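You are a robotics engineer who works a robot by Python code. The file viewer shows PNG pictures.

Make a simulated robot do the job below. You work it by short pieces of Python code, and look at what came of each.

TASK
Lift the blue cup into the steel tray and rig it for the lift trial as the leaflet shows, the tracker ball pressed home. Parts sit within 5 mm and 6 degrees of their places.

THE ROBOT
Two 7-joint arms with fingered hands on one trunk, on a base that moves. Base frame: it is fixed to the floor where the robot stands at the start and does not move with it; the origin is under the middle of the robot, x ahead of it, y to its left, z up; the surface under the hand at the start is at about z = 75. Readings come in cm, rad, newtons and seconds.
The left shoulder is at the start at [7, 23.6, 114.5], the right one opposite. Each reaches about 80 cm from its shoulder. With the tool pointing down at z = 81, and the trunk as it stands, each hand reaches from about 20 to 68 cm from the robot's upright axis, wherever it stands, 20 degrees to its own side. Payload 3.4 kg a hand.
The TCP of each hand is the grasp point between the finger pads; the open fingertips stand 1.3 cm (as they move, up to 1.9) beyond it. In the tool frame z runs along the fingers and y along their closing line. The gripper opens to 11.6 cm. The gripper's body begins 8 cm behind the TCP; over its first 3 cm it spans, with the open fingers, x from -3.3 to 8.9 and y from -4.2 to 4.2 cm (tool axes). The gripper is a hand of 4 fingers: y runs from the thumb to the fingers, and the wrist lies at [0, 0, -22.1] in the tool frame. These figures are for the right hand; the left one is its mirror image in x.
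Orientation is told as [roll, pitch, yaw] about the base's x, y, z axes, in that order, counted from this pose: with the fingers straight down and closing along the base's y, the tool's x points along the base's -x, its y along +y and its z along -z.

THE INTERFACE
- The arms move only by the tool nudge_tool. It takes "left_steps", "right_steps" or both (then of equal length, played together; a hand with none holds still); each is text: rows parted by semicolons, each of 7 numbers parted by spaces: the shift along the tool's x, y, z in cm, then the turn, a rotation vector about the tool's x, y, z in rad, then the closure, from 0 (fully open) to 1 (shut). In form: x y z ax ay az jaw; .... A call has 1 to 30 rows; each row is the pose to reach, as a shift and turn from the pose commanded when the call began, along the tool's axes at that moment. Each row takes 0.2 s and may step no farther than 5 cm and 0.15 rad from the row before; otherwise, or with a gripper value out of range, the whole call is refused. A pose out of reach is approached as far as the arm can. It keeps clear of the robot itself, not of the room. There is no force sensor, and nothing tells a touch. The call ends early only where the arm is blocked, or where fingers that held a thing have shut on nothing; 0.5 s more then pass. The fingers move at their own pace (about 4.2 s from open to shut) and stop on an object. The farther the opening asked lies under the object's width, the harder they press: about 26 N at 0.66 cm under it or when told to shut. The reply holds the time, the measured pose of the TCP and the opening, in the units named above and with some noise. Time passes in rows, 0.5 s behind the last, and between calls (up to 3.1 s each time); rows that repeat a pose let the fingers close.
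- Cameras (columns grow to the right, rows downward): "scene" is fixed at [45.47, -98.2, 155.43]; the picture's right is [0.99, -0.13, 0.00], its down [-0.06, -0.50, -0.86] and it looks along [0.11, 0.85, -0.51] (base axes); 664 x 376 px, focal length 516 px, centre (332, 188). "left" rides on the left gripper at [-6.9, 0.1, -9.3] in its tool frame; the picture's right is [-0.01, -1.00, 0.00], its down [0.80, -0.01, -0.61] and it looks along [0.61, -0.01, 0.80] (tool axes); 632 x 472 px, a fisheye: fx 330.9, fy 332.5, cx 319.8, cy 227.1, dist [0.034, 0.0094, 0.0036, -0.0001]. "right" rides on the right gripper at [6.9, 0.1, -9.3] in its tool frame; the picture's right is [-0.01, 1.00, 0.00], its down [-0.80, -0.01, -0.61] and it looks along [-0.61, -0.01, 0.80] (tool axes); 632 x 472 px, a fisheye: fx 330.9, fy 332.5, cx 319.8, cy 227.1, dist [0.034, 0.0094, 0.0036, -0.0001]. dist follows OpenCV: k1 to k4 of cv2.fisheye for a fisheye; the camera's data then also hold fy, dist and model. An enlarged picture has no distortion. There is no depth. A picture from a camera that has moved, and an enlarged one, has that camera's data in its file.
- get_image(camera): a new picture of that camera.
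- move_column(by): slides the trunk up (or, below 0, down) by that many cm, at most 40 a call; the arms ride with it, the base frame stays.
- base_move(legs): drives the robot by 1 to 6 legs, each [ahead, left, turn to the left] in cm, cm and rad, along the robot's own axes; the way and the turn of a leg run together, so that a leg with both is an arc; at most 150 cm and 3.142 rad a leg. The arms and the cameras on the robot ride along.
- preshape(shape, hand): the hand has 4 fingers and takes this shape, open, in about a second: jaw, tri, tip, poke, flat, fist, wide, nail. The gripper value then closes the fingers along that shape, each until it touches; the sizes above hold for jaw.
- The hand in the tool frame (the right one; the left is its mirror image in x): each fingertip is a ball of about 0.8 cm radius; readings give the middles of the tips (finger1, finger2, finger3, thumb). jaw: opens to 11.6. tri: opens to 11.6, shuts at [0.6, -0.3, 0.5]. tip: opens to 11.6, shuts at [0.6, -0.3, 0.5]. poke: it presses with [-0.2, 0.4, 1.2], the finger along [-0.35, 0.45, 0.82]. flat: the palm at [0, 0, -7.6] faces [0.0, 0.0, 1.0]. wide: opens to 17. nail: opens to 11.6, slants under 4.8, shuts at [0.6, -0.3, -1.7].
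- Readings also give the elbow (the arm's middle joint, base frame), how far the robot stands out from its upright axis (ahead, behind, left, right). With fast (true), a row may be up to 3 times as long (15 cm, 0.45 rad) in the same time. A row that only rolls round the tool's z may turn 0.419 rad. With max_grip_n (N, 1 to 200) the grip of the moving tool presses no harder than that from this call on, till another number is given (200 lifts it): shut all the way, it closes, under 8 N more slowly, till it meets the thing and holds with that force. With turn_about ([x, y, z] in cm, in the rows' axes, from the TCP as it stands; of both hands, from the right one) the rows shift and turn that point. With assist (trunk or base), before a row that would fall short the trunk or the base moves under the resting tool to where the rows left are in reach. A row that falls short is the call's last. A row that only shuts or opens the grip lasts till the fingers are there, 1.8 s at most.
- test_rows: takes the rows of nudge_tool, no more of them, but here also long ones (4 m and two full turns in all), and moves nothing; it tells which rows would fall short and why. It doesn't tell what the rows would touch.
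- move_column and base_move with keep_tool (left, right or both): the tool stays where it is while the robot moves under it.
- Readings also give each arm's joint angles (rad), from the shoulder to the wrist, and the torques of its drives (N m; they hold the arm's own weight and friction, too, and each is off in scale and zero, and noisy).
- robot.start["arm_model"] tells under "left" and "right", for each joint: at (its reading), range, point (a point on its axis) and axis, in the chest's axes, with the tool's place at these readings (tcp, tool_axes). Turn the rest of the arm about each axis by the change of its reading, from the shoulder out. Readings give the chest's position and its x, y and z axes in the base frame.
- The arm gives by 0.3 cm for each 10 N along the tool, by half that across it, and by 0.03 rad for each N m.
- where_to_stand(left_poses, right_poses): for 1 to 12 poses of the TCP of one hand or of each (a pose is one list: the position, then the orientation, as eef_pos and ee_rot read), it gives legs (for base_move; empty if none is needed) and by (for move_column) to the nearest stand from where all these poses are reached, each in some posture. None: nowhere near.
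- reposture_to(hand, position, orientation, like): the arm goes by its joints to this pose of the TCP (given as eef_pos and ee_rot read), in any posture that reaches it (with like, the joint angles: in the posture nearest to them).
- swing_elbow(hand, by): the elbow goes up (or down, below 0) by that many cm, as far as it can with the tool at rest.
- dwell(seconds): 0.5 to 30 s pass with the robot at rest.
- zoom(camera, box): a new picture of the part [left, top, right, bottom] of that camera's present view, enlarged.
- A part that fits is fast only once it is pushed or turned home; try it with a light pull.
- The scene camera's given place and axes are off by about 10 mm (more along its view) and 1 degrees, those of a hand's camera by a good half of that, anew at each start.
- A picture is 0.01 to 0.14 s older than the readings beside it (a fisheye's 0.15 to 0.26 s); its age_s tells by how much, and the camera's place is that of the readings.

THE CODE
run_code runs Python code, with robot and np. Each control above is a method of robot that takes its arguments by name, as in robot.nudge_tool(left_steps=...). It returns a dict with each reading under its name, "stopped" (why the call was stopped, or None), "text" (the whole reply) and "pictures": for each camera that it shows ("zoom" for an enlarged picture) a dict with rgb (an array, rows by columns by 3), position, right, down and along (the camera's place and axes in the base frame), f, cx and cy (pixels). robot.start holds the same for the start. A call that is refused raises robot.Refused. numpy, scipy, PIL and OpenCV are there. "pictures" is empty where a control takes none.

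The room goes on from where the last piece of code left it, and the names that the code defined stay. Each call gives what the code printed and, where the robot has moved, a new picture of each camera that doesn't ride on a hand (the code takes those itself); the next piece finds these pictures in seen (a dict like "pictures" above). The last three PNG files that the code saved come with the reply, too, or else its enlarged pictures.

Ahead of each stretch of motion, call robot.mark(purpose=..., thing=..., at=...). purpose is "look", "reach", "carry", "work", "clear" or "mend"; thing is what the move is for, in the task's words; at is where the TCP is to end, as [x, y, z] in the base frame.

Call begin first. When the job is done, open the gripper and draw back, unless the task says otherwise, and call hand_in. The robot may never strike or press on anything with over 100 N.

Request:
begin()

```text
The code runs in /workdir/runs/start0.
time_s: 0.0
left_eef_pos: [35.28, 35.76, 98.42]
left_ee_rot: [0.0, 0.002, -0.001]
left_grip_width: 11.62
left_shape: jaw
left_fingertips: [[-1.89, 6.6, 0.54], [1.89, 6.59, 0.44], [1.81, -6.58, 0.54], [-1.91, -6.53, 0.52]]
left_joint angles: [0.202, 1.283, 0.131, 2.213, 1.538, -2.009, 2.217]
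left_joint torques: [7.81, 6.9, 5.45, 0.47, -0.05, -0.04, -0.01]
left_elbow: [11.14, 50.01, 108.01]
right_eef_pos: [50.77, -2.36, 105.07]
right_ee_rot: [-0.004, -0.001, -0.001]
right_grip_width: 11.58
right_shape: jaw
right_fingertips: [[1.9, 6.54, 0.52], [-1.94, 6.59, 0.52], [-1.93, -6.6, 0.54], [1.89, -6.64, 0.46]]
right_joint angles: [1.532, 0.148, -1.084, 1.26, 1.37, -2.012, -0.517]
right_joint torques: [13.27, -0.02, 5.04, 1.39, 0.01, -0.05, 0.0]
right_elbow: [34.87, -25.17, 114.83]
trunk travel left (down, up): [-65.2, 28.8]
robot x, y, heading: [0.11, 0.29, 0.0]
stands out: [55.7, 26.3, 57.4, 32.5]
chest position: [0.34, 0.16, 114.54]
chest axes: [[1.0, 0.0, -0.0026], [0.0, 1.0, -0.0014], [0.0026, 0.0014, 1.0]]
at 0 s; pictures: scene
```

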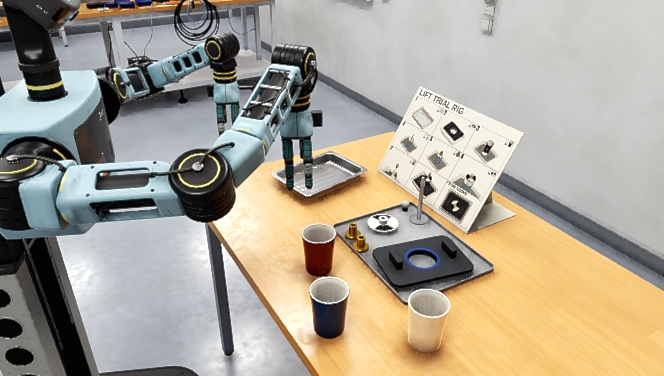

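```python
from PIL import Image
def save(p,name):
    Image.fromarray(np.asarray(p['rgb']).astype(np.uint8)).save(name)
r=robot.zoom(camera='scene',box=[370,80,535,240]); save(r['pictures']['zoom'],'z1.png'); Z1=r['pictures']['zoom']
r=robot.zoom(camera='scene',box=[325,165,505,310]); save(r['pictures']['zoom'],'z2.png'); Z2=r['pictures']['zoom']
r=robot.get_image(camera='right'); save(r['pictures']['right'],'r.png'); R0=r['pictures']['right']
print(r['text'])
print({k:v for k,v in Z1.items() if k!='rgb'}, Z1['rgb'].shape)
print(robot.start.keys()); print(robot.start['arm_model'])
```

```text
taken
{'position': array([ 45.47, -98.2 , 155.43]), 'right': array([ 0.9919, -0.1267,  0.    ]), 'down': array([-0.0644, -0.5043, -0.8611]), 'along': array([ 0.1091,  0.8542, -0.5084]), 'f': 1213.8, 'cx': 48.8, 'cy': 253.8, 'age_s': 0.1} (376, 664, 3)
dict_keys(['stopped', 'text', 'time_s', 'left_eef_pos', 'left_ee_rot', 'left_grip_width', 'left_shape', 'left_fingertips', 'left_joint angles', 'left_joint torques', 'left_elbow', 'right_eef_pos', 'right_ee_rot', 'right_grip_width', 'right_shape', 'right_fingertips', 'right_joint angles', 'right_joint torques', 'right_elbow', 'trunk travel left (down, up)', 'robot x, y, heading', 'stands out', 'chest position', 'chest axes', 'pictures', 'arm_model'])
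{'left': {'at': [0.20298, 1.28317, 0.1316, 2.21308, 1.53746, -2.00905, 2.21604], 'range': [[-1.15192, 2.96706], [-0.40143, 2.56563], [-2.56563, 2.56563], [0.03491, 2.51327], [-2.86234, 2.86234], [-2.00713, 2.00713], [-3.00197, 3.00197]], 'point': [[6.71, 16.76, 0.05], [6.71, 23.45, 0.06], [7.18, 31.33, -2.21], [11.0, 49.8, -6.57], [19.76, 46.77, -2.5], [34.66, 35.52, 6.29], [34.68, 35.53, 0.79]], 'axis': [[0.0, -1.0, -0.0014], [0.979, -0.0003, 0.204], [-0.0579, -0.9593, 0.2764], [0.3225, -0.2799, -0.9042], [-0.7219, 0.5452, -0.4262], [-0.6012, -0.7991, -0.0039], [-0.0039, -0.0019, 1.0]], 'slides': [False, False, False, False, False, False, False], 'tcp': [34.75, 35.56, -15.85], 'tool_axes': [[-1.0, -0.0002, -0.0039], [-0.0002, 1.0, 0.0019], [0.0039, 0.0019, -1.0]]}, 'right': {'at': [1.5317, 0.14923, -1.08437, 1.25926, 1.37008, -2.01236, -0.51662], 'range': [[-1.15192, 2.96706], [-0.40143, 2.56563], [-2.56563, 2.56563], [0.03491, 2.51327], [-2.86234, 2.86234], [-2.00713, 2.00713], [-3.00197, 3.00197]], 'point': [[6.71, -17.07, 0.0], [6.71, -23.76, -0.01], [14.81, -24.98, -0.3], [34.16, -25.32, 0.33], [41.04, -18.86, 4.0], [50.2, -2.64, 12.88], [50.23, -2.64, 7.38]], 'axis': [[0.0, -1.0, -0.0014], [-0.0365, 0.0013, -0.9993], [0.9882, -0.1486, -0.0363], [-0.0372, -0.4635, 0.8853], [0.4441, 0.786, 0.4302], [0.8698, -0.4934, 0.0035], [0.0045, 0.001, -1.0]], 'slides': [False, False, False, False, False, False, False], 'tcp': [50.31, -2.62, -9.26], 'tool_axes': [[-1.0, -0.0006, -0.0045], [-0.0006, 1.0, 0.001], [0.0045, 0.001, -1.0]]}}
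at 0 s; pictures: z1.png, z2.png, r.png
```

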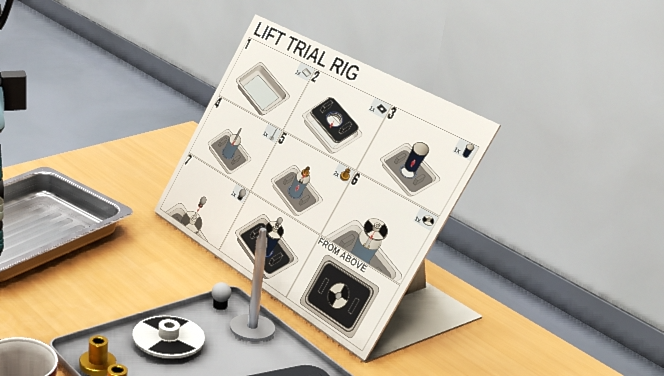

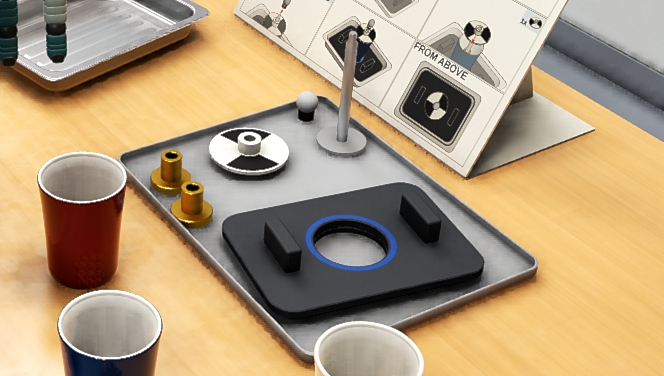

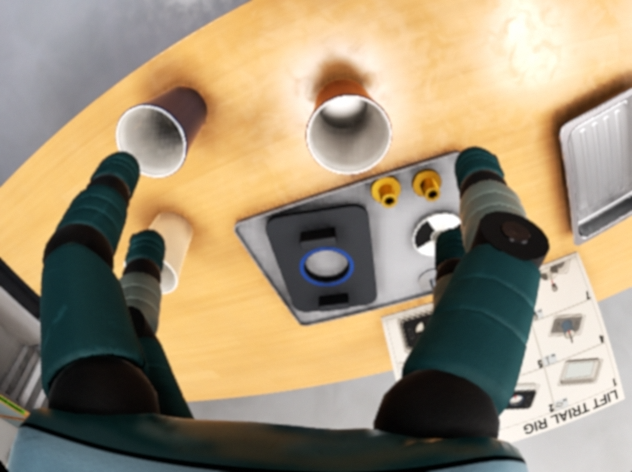

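```python
import cv2
def zm(box,name,cam='scene'):
    r=robot.zoom(camera=cam,box=box); p=r['pictures']['zoom']; save(p,name); return p
a=zm([395,90,475,150],'z1.png')
b=zm([440,110,520,175],'z2.png')
c=zm([380,125,460,185],'z3.png')
```

```text
at 0 s; pictures: z1.png, z2.png, z3.png
```

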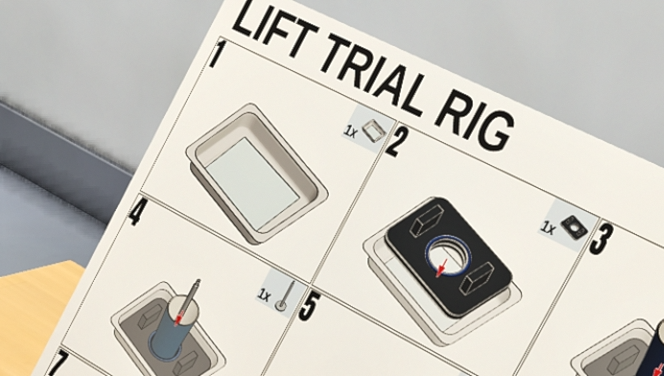

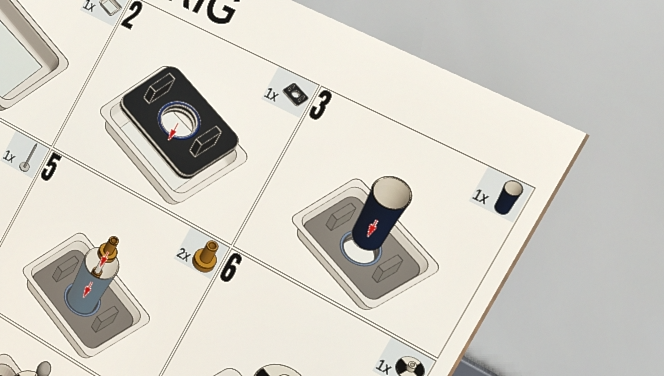

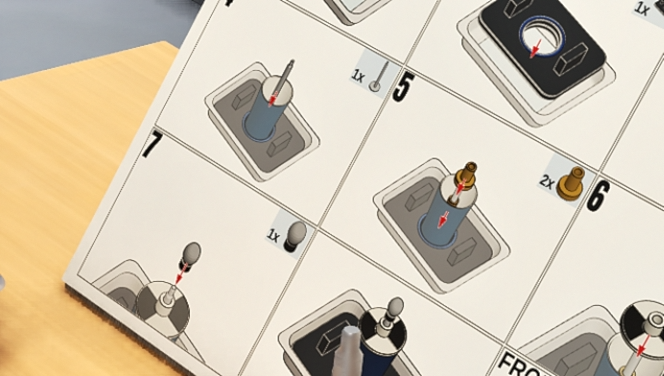

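```python
a=zm([435,155,505,230],'z1.png')
b=zm([395,160,455,210],'z2.png')
c=zm([265,140,375,205],'z3.png')
```

```text
at 0 s; pictures: z1.png, z2.png, z3.png
```

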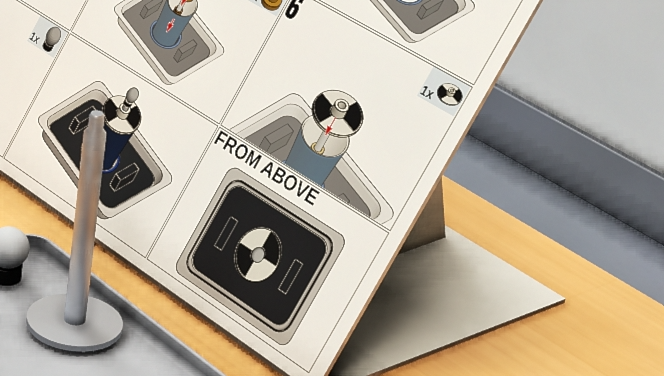

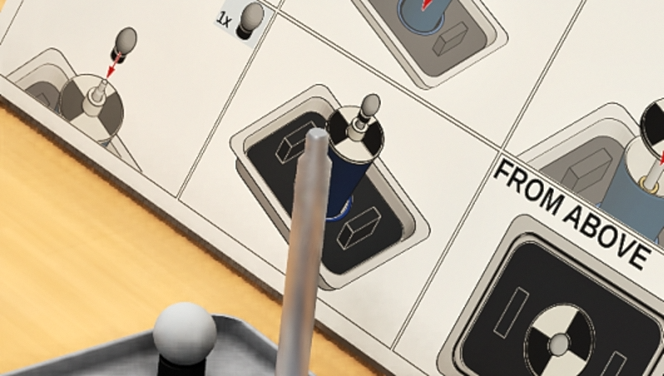

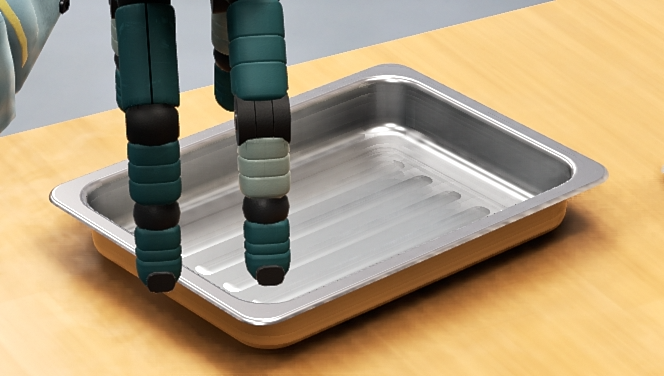

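```python
a=zm([436,175,486,228],'z1.png')
r=robot.get_image(camera='left'); save(r['pictures']['left'],'l.png'); L0=r['pictures']['left']
print({k:v for k,v in L0.items() if k!='rgb'})
print({k:v for k,v in R0.items() if k!='rgb'})
b=zm([220,130,480,340],'z2.png','right')
print({k:v for k,v in b.items() if k!='rgb'})
print({k:v for k,v in a.items() if k!='rgb'})
```

```text
{'position': array([ 42.22,  35.91, 107.63]), 'right': array([ 0.0081, -1.    ,  0.0021]), 'down': array([-0.7948, -0.0052,  0.6069]), 'along': array([-0.6069, -0.0065, -0.7948]), 'f': 330.9, 'cx': 319.8, 'cy': 227.1, 'fy': 332.5, 'dist': array([ 0.034 ,  0.0094,  0.0036, -0.0001]), 'model': 'fisheye', 'age_s': 0.199}
{'position': array([ 44.08,  -2.24, 114.24]), 'right': array([ 0.0077,  1.    , -0.0016]), 'down': array([ 0.7957, -0.0052,  0.6057]), 'along': array([ 0.6057, -0.006 , -0.7957]), 'f': 330.9, 'cx': 319.8, 'cy': 227.1, 'fy': 332.5, 'dist': array([ 0.034 ,  0.0094,  0.0036, -0.0001]), 'model': 'fisheye', 'age_s': 0.172}
{'position': array([ 44.08,  -2.24, 114.24]), 'right': array([ 0.0077,  1.    , -0.0016]), 'down': array([ 0.7957, -0.0052,  0.6057]), 'along': array([ 0.6057, -0.006 , -0.7957]), 'f': 732.9, 'cx': 235.2, 'cy': 295.2, 'age_s': 0.172}
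{'position': array([ 45.47, -98.2 , 155.43]), 'right': array([ 0.9919, -0.1267,  0.    ]), 'down': array([-0.0644, -0.5043, -0.8611]), 'along': array([ 0.1091,  0.8542, -0.5084]), 'f': 3664.4, 'cx': -583.2, 'cy': 92.2, 'age_s': 0.1}
at 0 s; pictures: z1.png, l.png, z2.png
```

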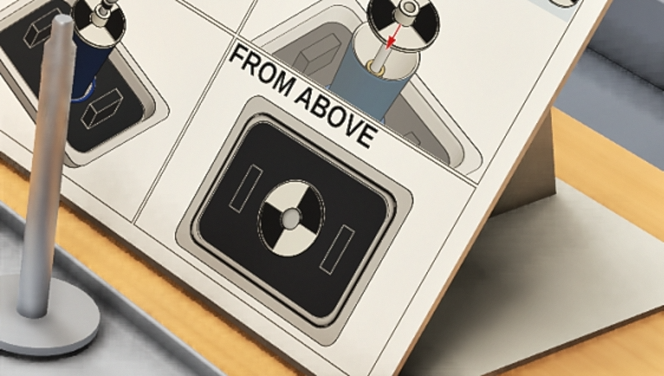

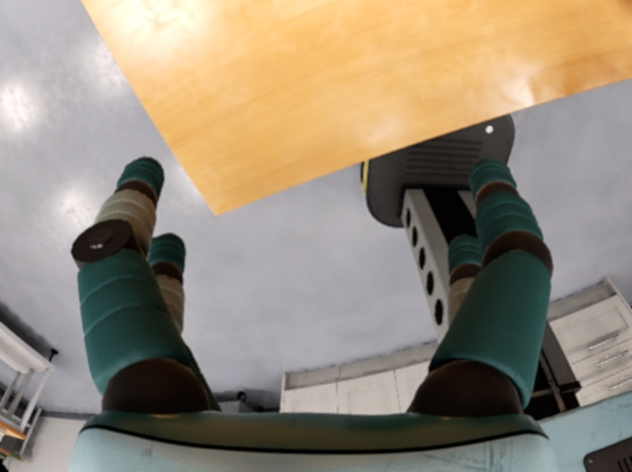

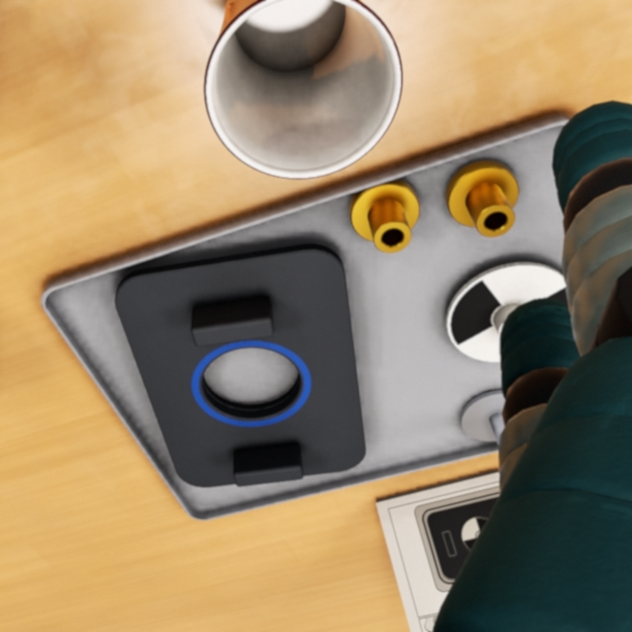

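```python
from scipy.spatial.transform import Rotation as Rot
from scipy.optimize import least_squares
def Rcam(p): return np.array([p['right'],p['down'],p['along']],float).T
def ray(p,u,v):
    if p.get('model')=='fisheye':
        K=np.array([[p['f'],0,p['cx']],[0,p['fy'],p['cy']],[0,0,1]])
        xy=cv2.fisheye.undistortPoints(np.array([[[u,v]]],float),K,np.array(p['dist'],float))[0,0]
    else: xy=[(u-p['cx'])/p['f'],(v-p['cy'])/p['f']]
    d=Rcam(p)@np.array([xy[0],xy[1],1.]); return np.array(p['position'],float),d/np.linalg.norm(d)
def onz(p,u,v,z):
    o,d=ray(p,u,v); return o+d*(z-o[2])/d[2]
def proj(p,X):
    X=np.atleast_2d(np.array(X,float)); c=(X-np.array(p['position']))@np.linalg.inv(Rcam(p)).T
    if p.get('model')=='fisheye':
        r=np.hypot(c[:,0],c[:,1]); th=np.arctan2(r,c[:,2]); k=p['dist']
        td=th*(1+k[0]*th**2+k[1]*th**4+k[2]*th**6+k[3]*th**8)
        return np.c_[p['cx']+p['f']*td*c[:,0]/r,p['cy']+p['fy']*td*c[:,1]/r]
    return np.c_[p['cx']+p['f']*c[:,0]/c[:,2],p['cy']+p['f']*c[:,1]/c[:,2]]
def tri(*obs):
    A=np.zeros((3,3));b=np.zeros(3);rs=[]
    for p,u,v in obs:
        o,d=ray(p,u,v);M=np.eye(3)-np.outer(d,d);A+=M;b+=M@o;rs.append((o,M))
    X=np.linalg.solve(A,b); return X,[round(float(np.linalg.norm(M@(X-o))),2) for o,M in rs]
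np.set_printoptions(precision=3,suppress=True,linewidth=160)
# rectify the FROM ABOVE panel
img=np.asarray(a['rgb'])
# leaflet corners in Z1
src=np.float32([[254,14],[500,124],[365,361],[154,211]])
def z2z(pa,pb,uv):
    uv=np.array(uv,float); return np.c_[(uv[:,0]-pa['cx'])/pa['f']*pb['f']+pb['cx'],(uv[:,1]-pa['cy'])/pa['f']*pb['f']+pb['cy']]
s2=z2z(Z1,a,src).astype(np.float32)
P=[onz(Z1,154,211,75),onz(Z1,365,361,75)];print(P,np.linalg.norm(P[0]-P[1]))
W,H=3000,2250
M=cv2.getPerspectiveTransform(s2,np.float32([[0,0],[W,0],[W,H],[0,H]]))
o=cv2.warpPerspective(img,M,(W,H),flags=cv2.INTER_CUBIC)
Image.fromarray(o[1400:2250,1900:3000]).save('z1.png')
M=cv2.getPerspectiveTransform(src,np.float32([[0,0],[1200,0],[1200,900],[0,900]]))
Image.fromarray(cv2.warpPerspective(np.asarray(Z1['rgb']),M,(1200,900),flags=cv2.INTER_CUBIC)).save('z2.png')
```

```text
[array([78.672, 46.664, 75.   ]), array([95.261,  8.681, 75.   ])] 41.44766975866612
at 0 s; pictures: z1.png, z2.png
```

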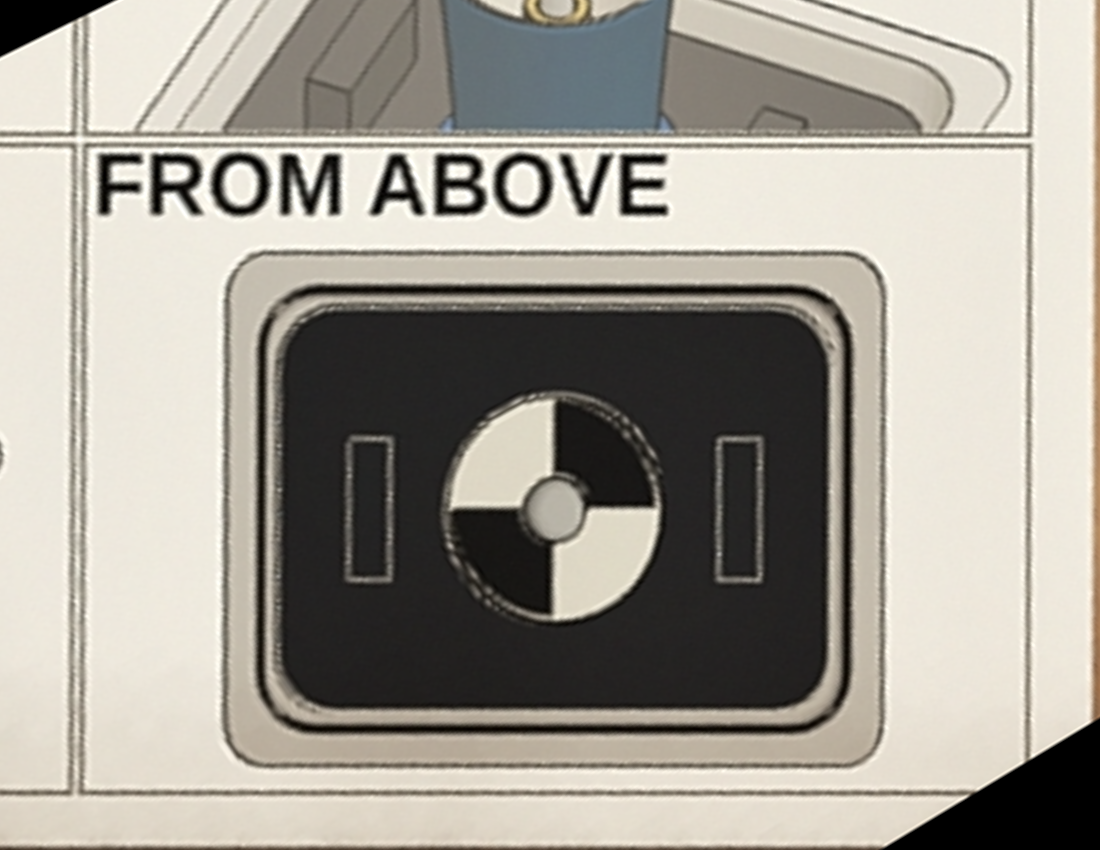

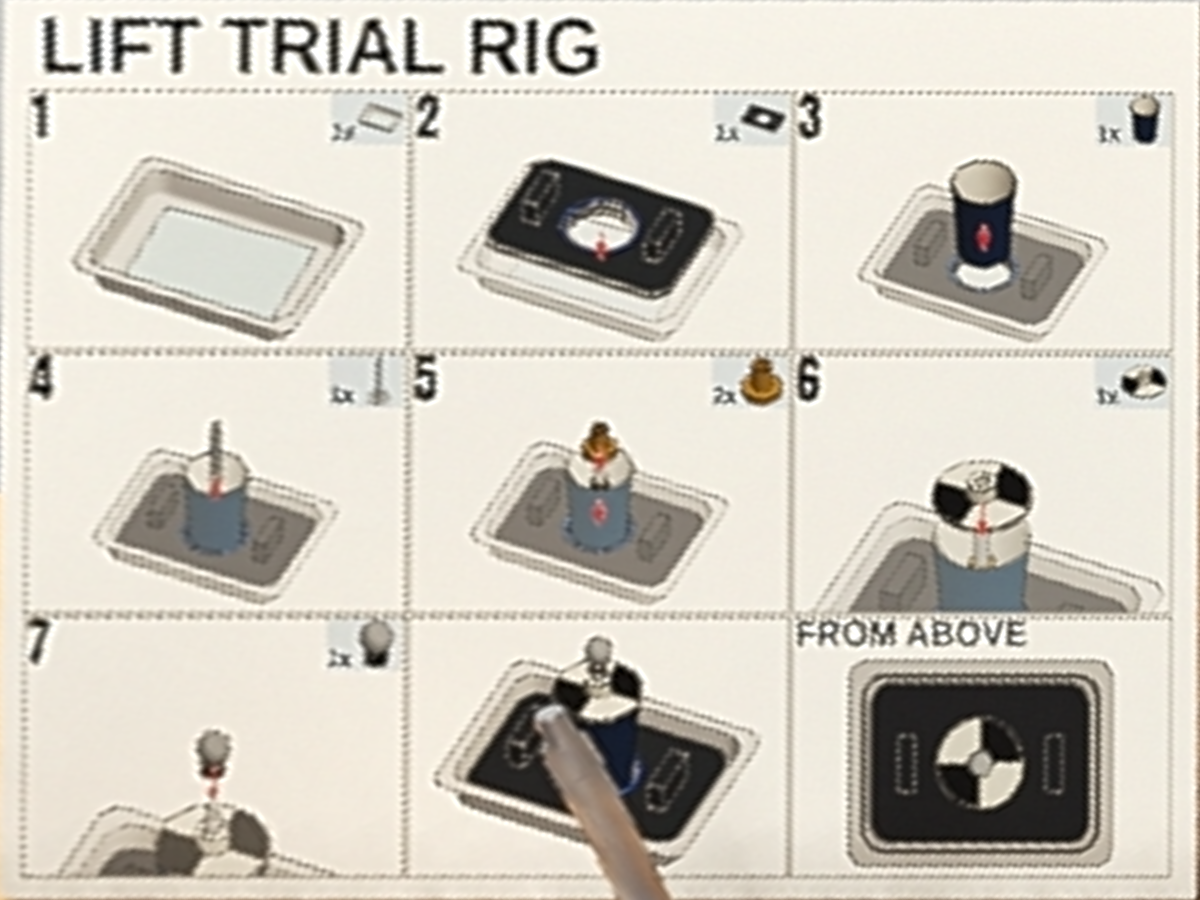

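```python
S_small=zm([335,190,435,255],'z1.png')
S_plate=zm([365,225,485,295],'z2.png')
S_mast=zm([392,168,442,230],'z3.png')
for p in (S_small,S_plate,S_mast): print(p['f'],p['cx'],p['cy'])
def big(p,name,k=2):
    im=Image.fromarray(np.asarray(p['rgb'])); im.resize((im.width*k,im.height*k),Image.BICUBIC).save(name)
big(S_small,'z1.png');big(S_plate,'z2.png');big(S_mast,'z3.png')
```

```text
2987.9 25.4 -11.6
2774.5 -167.5 -198.7
3132.5 -183.5 121.3
at 0 s; pictures: z1.png, z2.png, z3.png
```

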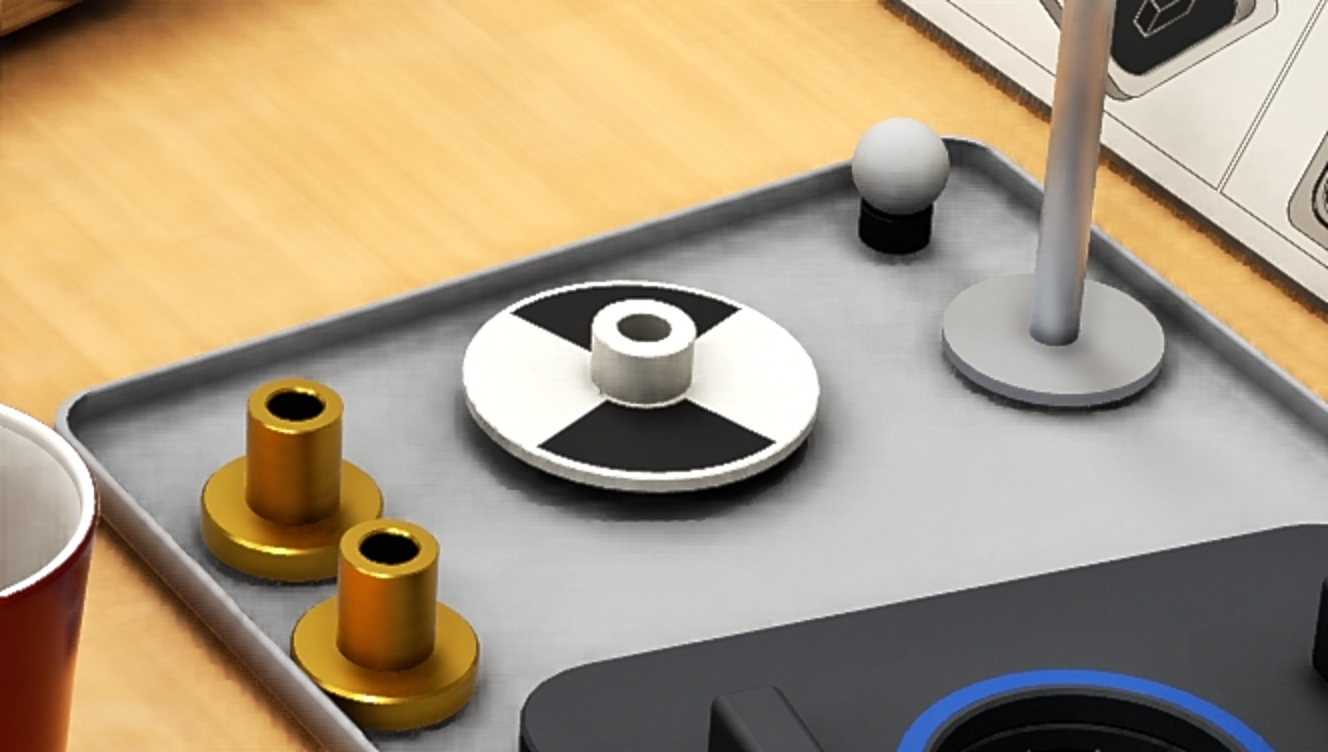

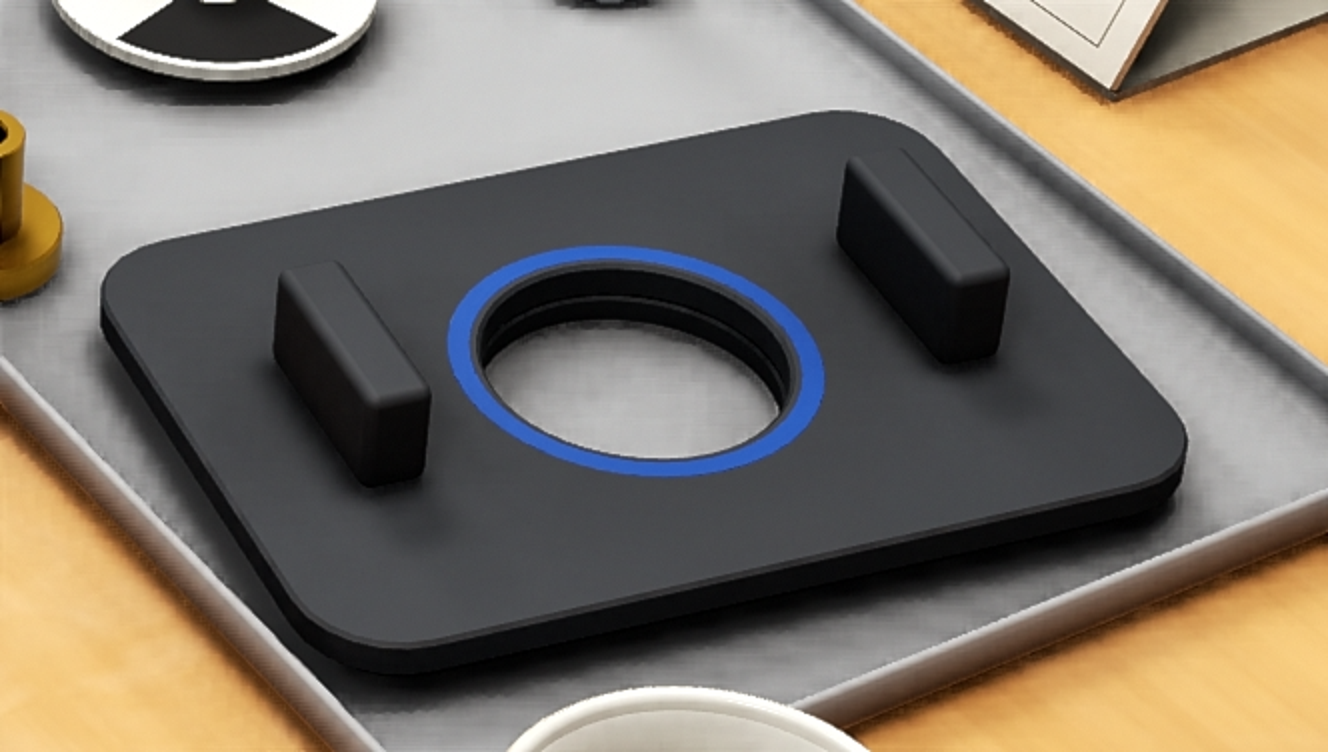

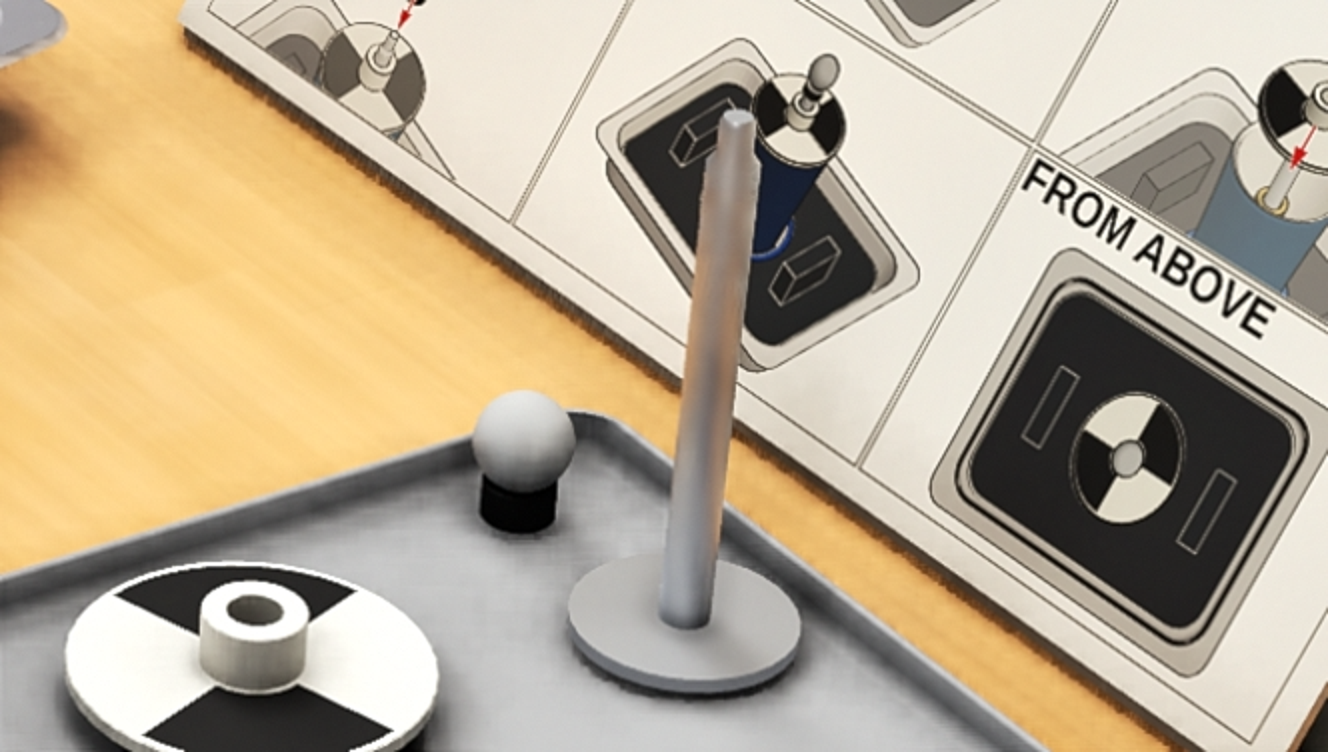

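```python
R_plate=zm([255,190,395,325],'z1.png','right')
R_w=zm([360,150,480,290],'z2.png','right')
R_tray=zm([530,80,632,260],'z3.png','right')
for p in (R_plate,R_w,R_tray): print(p['f'],p['cx'],p['cy'],p['rgb'].shape,p['along'])
big(R_plate,'z1.png');big(R_w,'z2.png');big(R_tray,'z3.png')
```

```text
1434.7 291.5 177.4 (632, 632, 3) [ 0.606 -0.006 -0.796]
1374.7 -132.2 348.7 (632, 632, 3) [ 0.606 -0.006 -0.796]
799.7 -532.7 523.6 (632, 632, 3) [ 0.606 -0.006 -0.796]
at 0 s; pictures: z1.png, z2.png, z3.png
```

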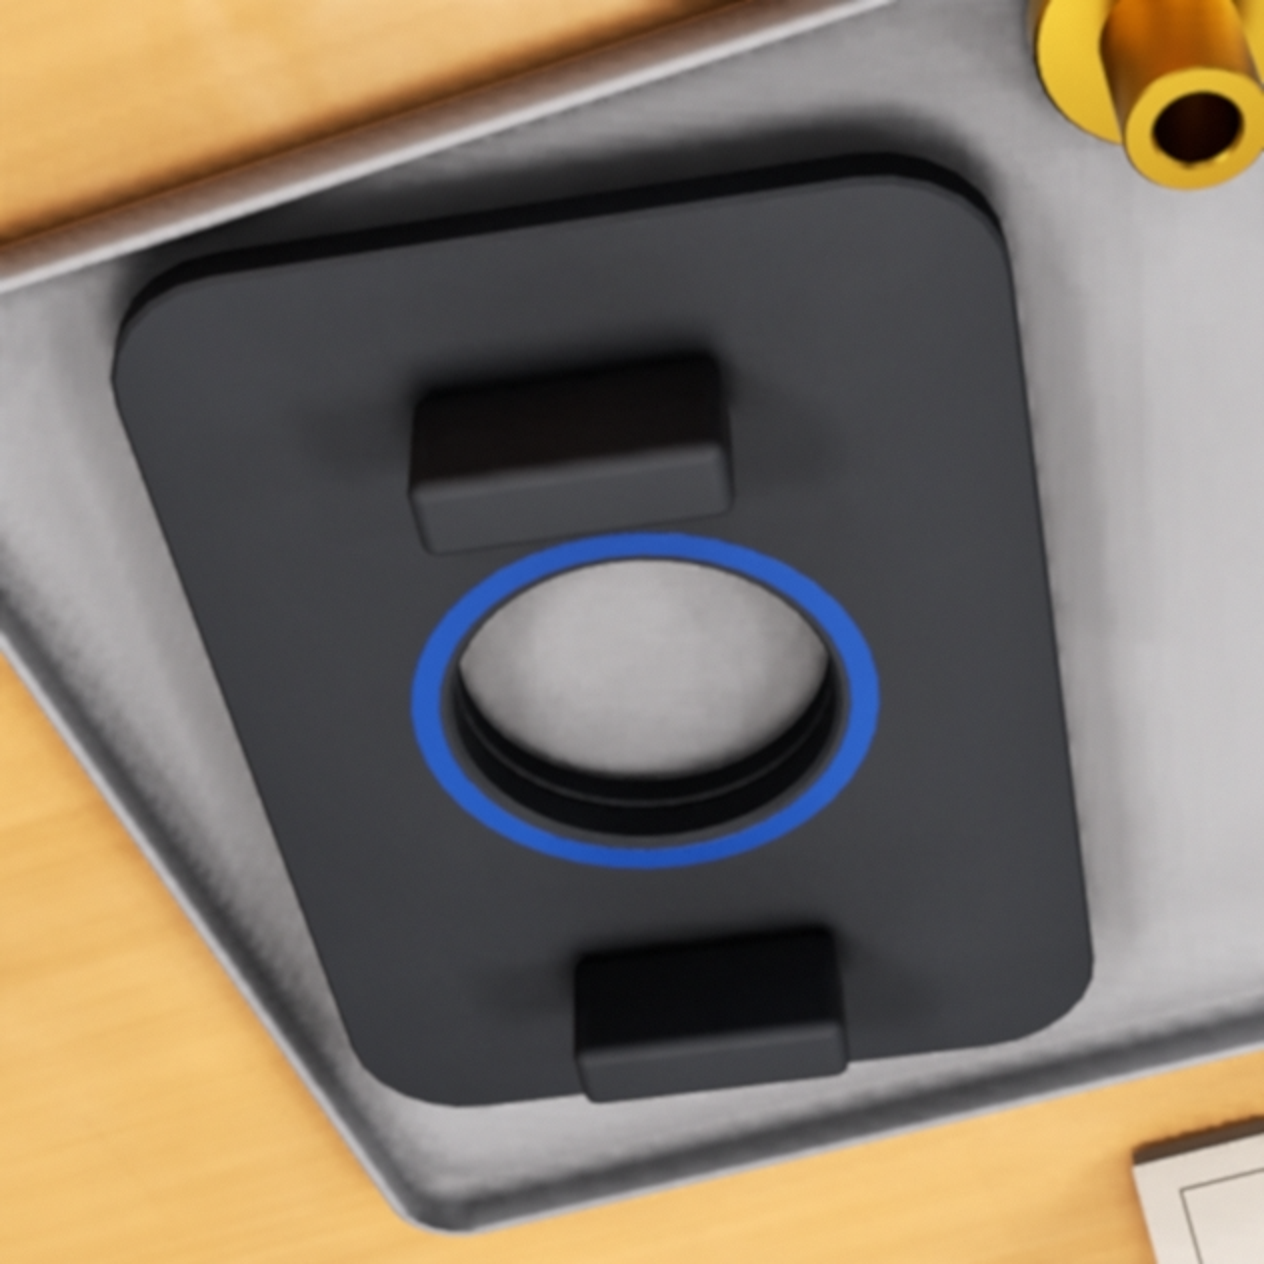

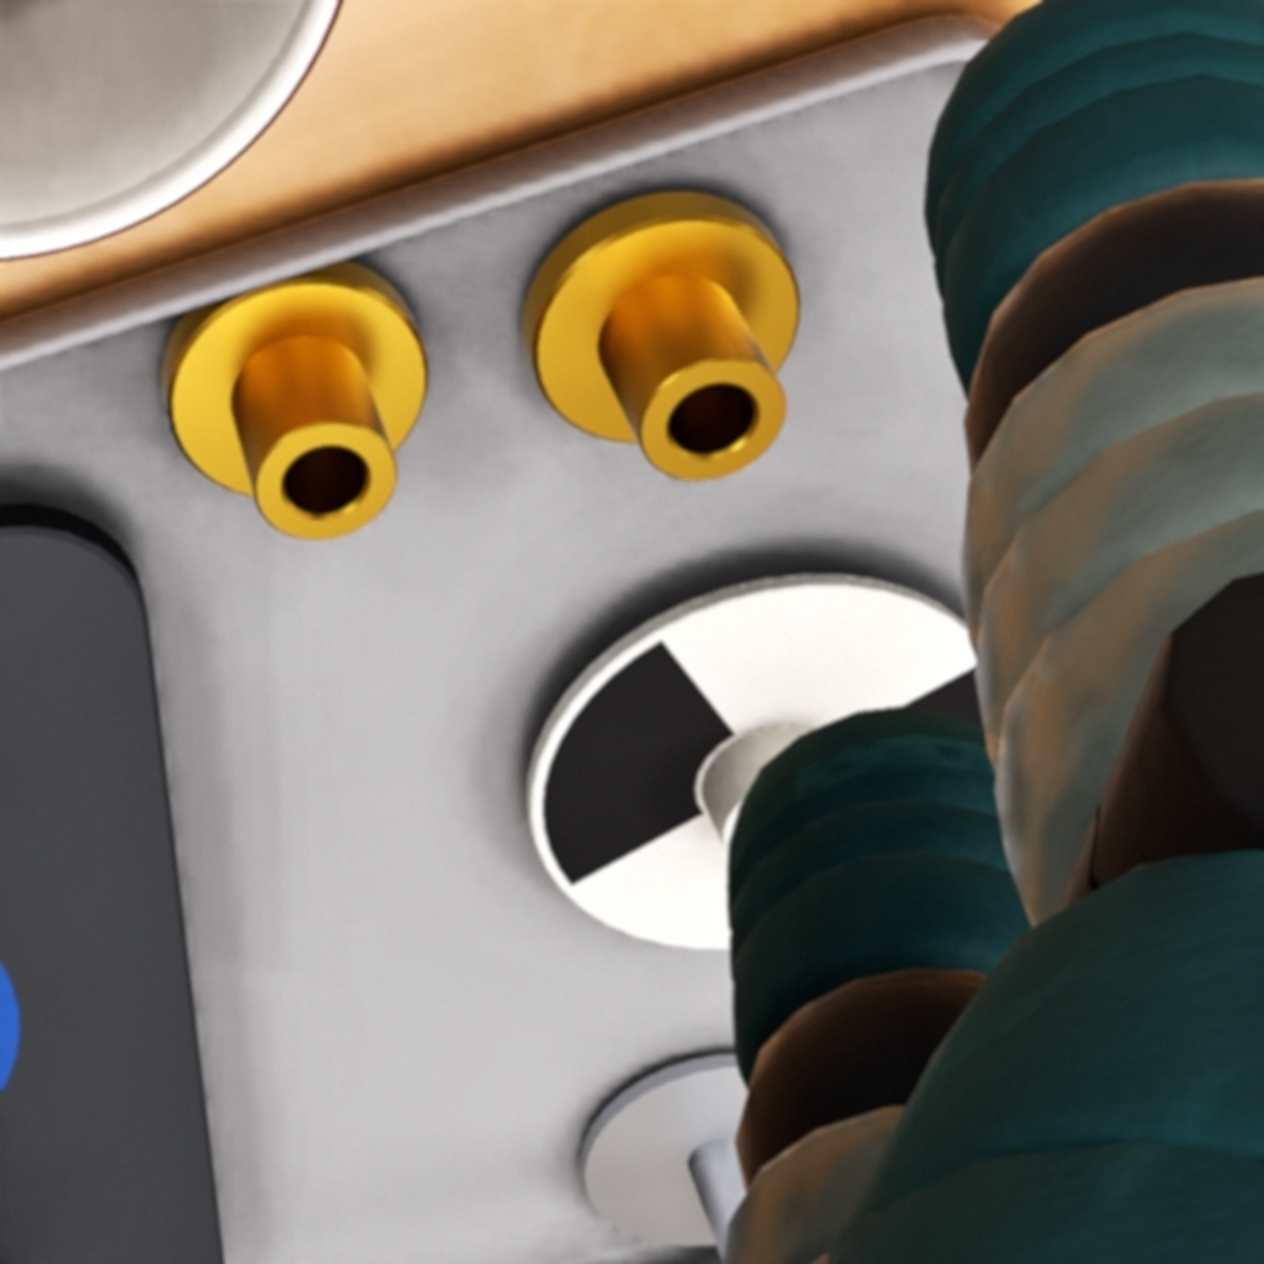

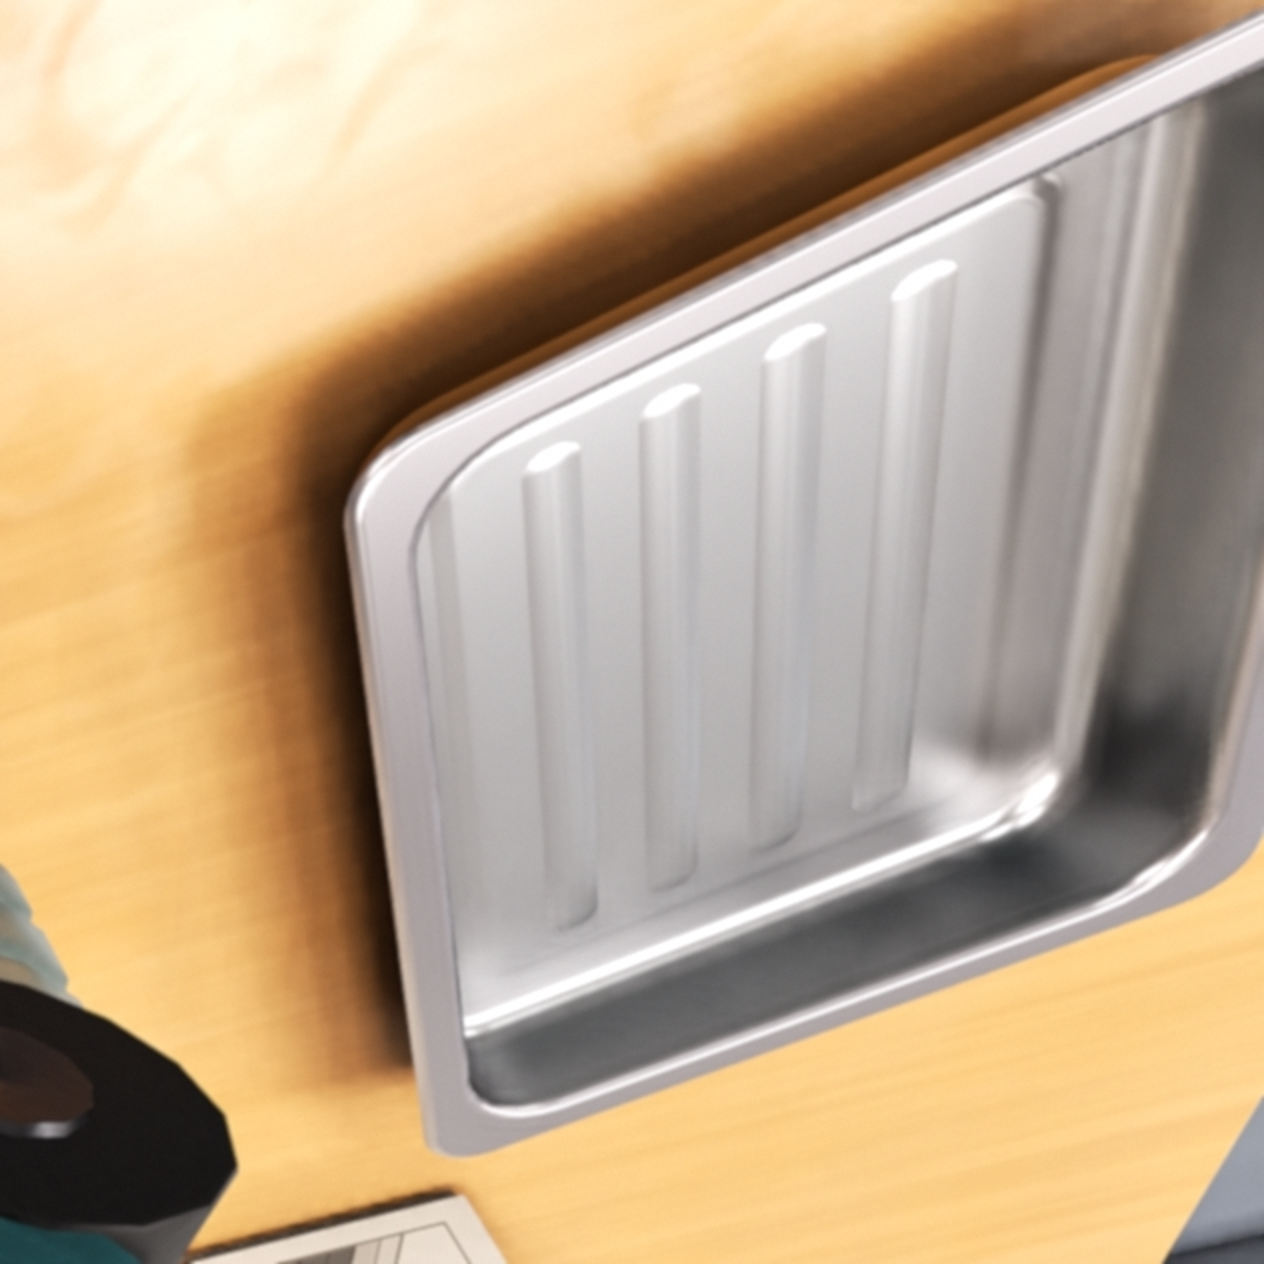

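```python
def B(p,u,v): return (p,(u+0.5)/2-0.5,(v+0.5)/2-0.5)   # from 2x picture
print('w1',tri(B(S_small,389,548),B(R_w,325,480)))
print('w2',tri(B(S_small,296,405),B(R_w,712,418)))
print('disc c1',tri(B(S_small,537,446),B(R_w,662,641)))
print('disc c2',tri(B(S_small,777,441),B(R_w,571,884)))
print('ring',tri(B(S_plate,636,358),B(R_plate,647,708)))
print('leaflet corner',tri(B(S_plate,1112,90),B(R_plate,1134,1164)))
for n,(p,u,v,z) in dict(ball=(S_small,895,234,75.3),mast=(S_small,1054,332,75.8),disc=(S_small,641,378,76.7)).items():
    print(n,onz(*B(p,u,v),z))
S_cups=zm([285,215,455,360],'z1.png')
S_tray=zm([265,140,375,205],'z3.png')
R_cup=zm([105,75,215,190],'z2.png','right')
big(S_cups,'z1.png');big(R_cup,'z2.png');big(S_tray,'z3.png')
```

```text
w1 (array([66.632,  6.419, 78.438]), [0.47, 0.47])
w2 (array([65.508, 12.075, 78.483]), [0.49, 0.49])
disc c1 (array([71.33 , 13.045, 76.199]), [0.5, 0.5])
disc c2 (array([76.795, 12.444, 76.262]), [0.46, 0.46])
ring (array([80.344, -1.547, 76.57 ]), [0.37, 0.37])
leaflet corner (array([95.584,  9.104, 75.121]), [0.33, 0.33])
ball [81.668 21.49  75.3  ]
mast [84.14  16.084 75.8  ]
disc [73.653 14.148 76.7  ]
at 0 s; pictures: z1.png, z2.png, z3.png
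```

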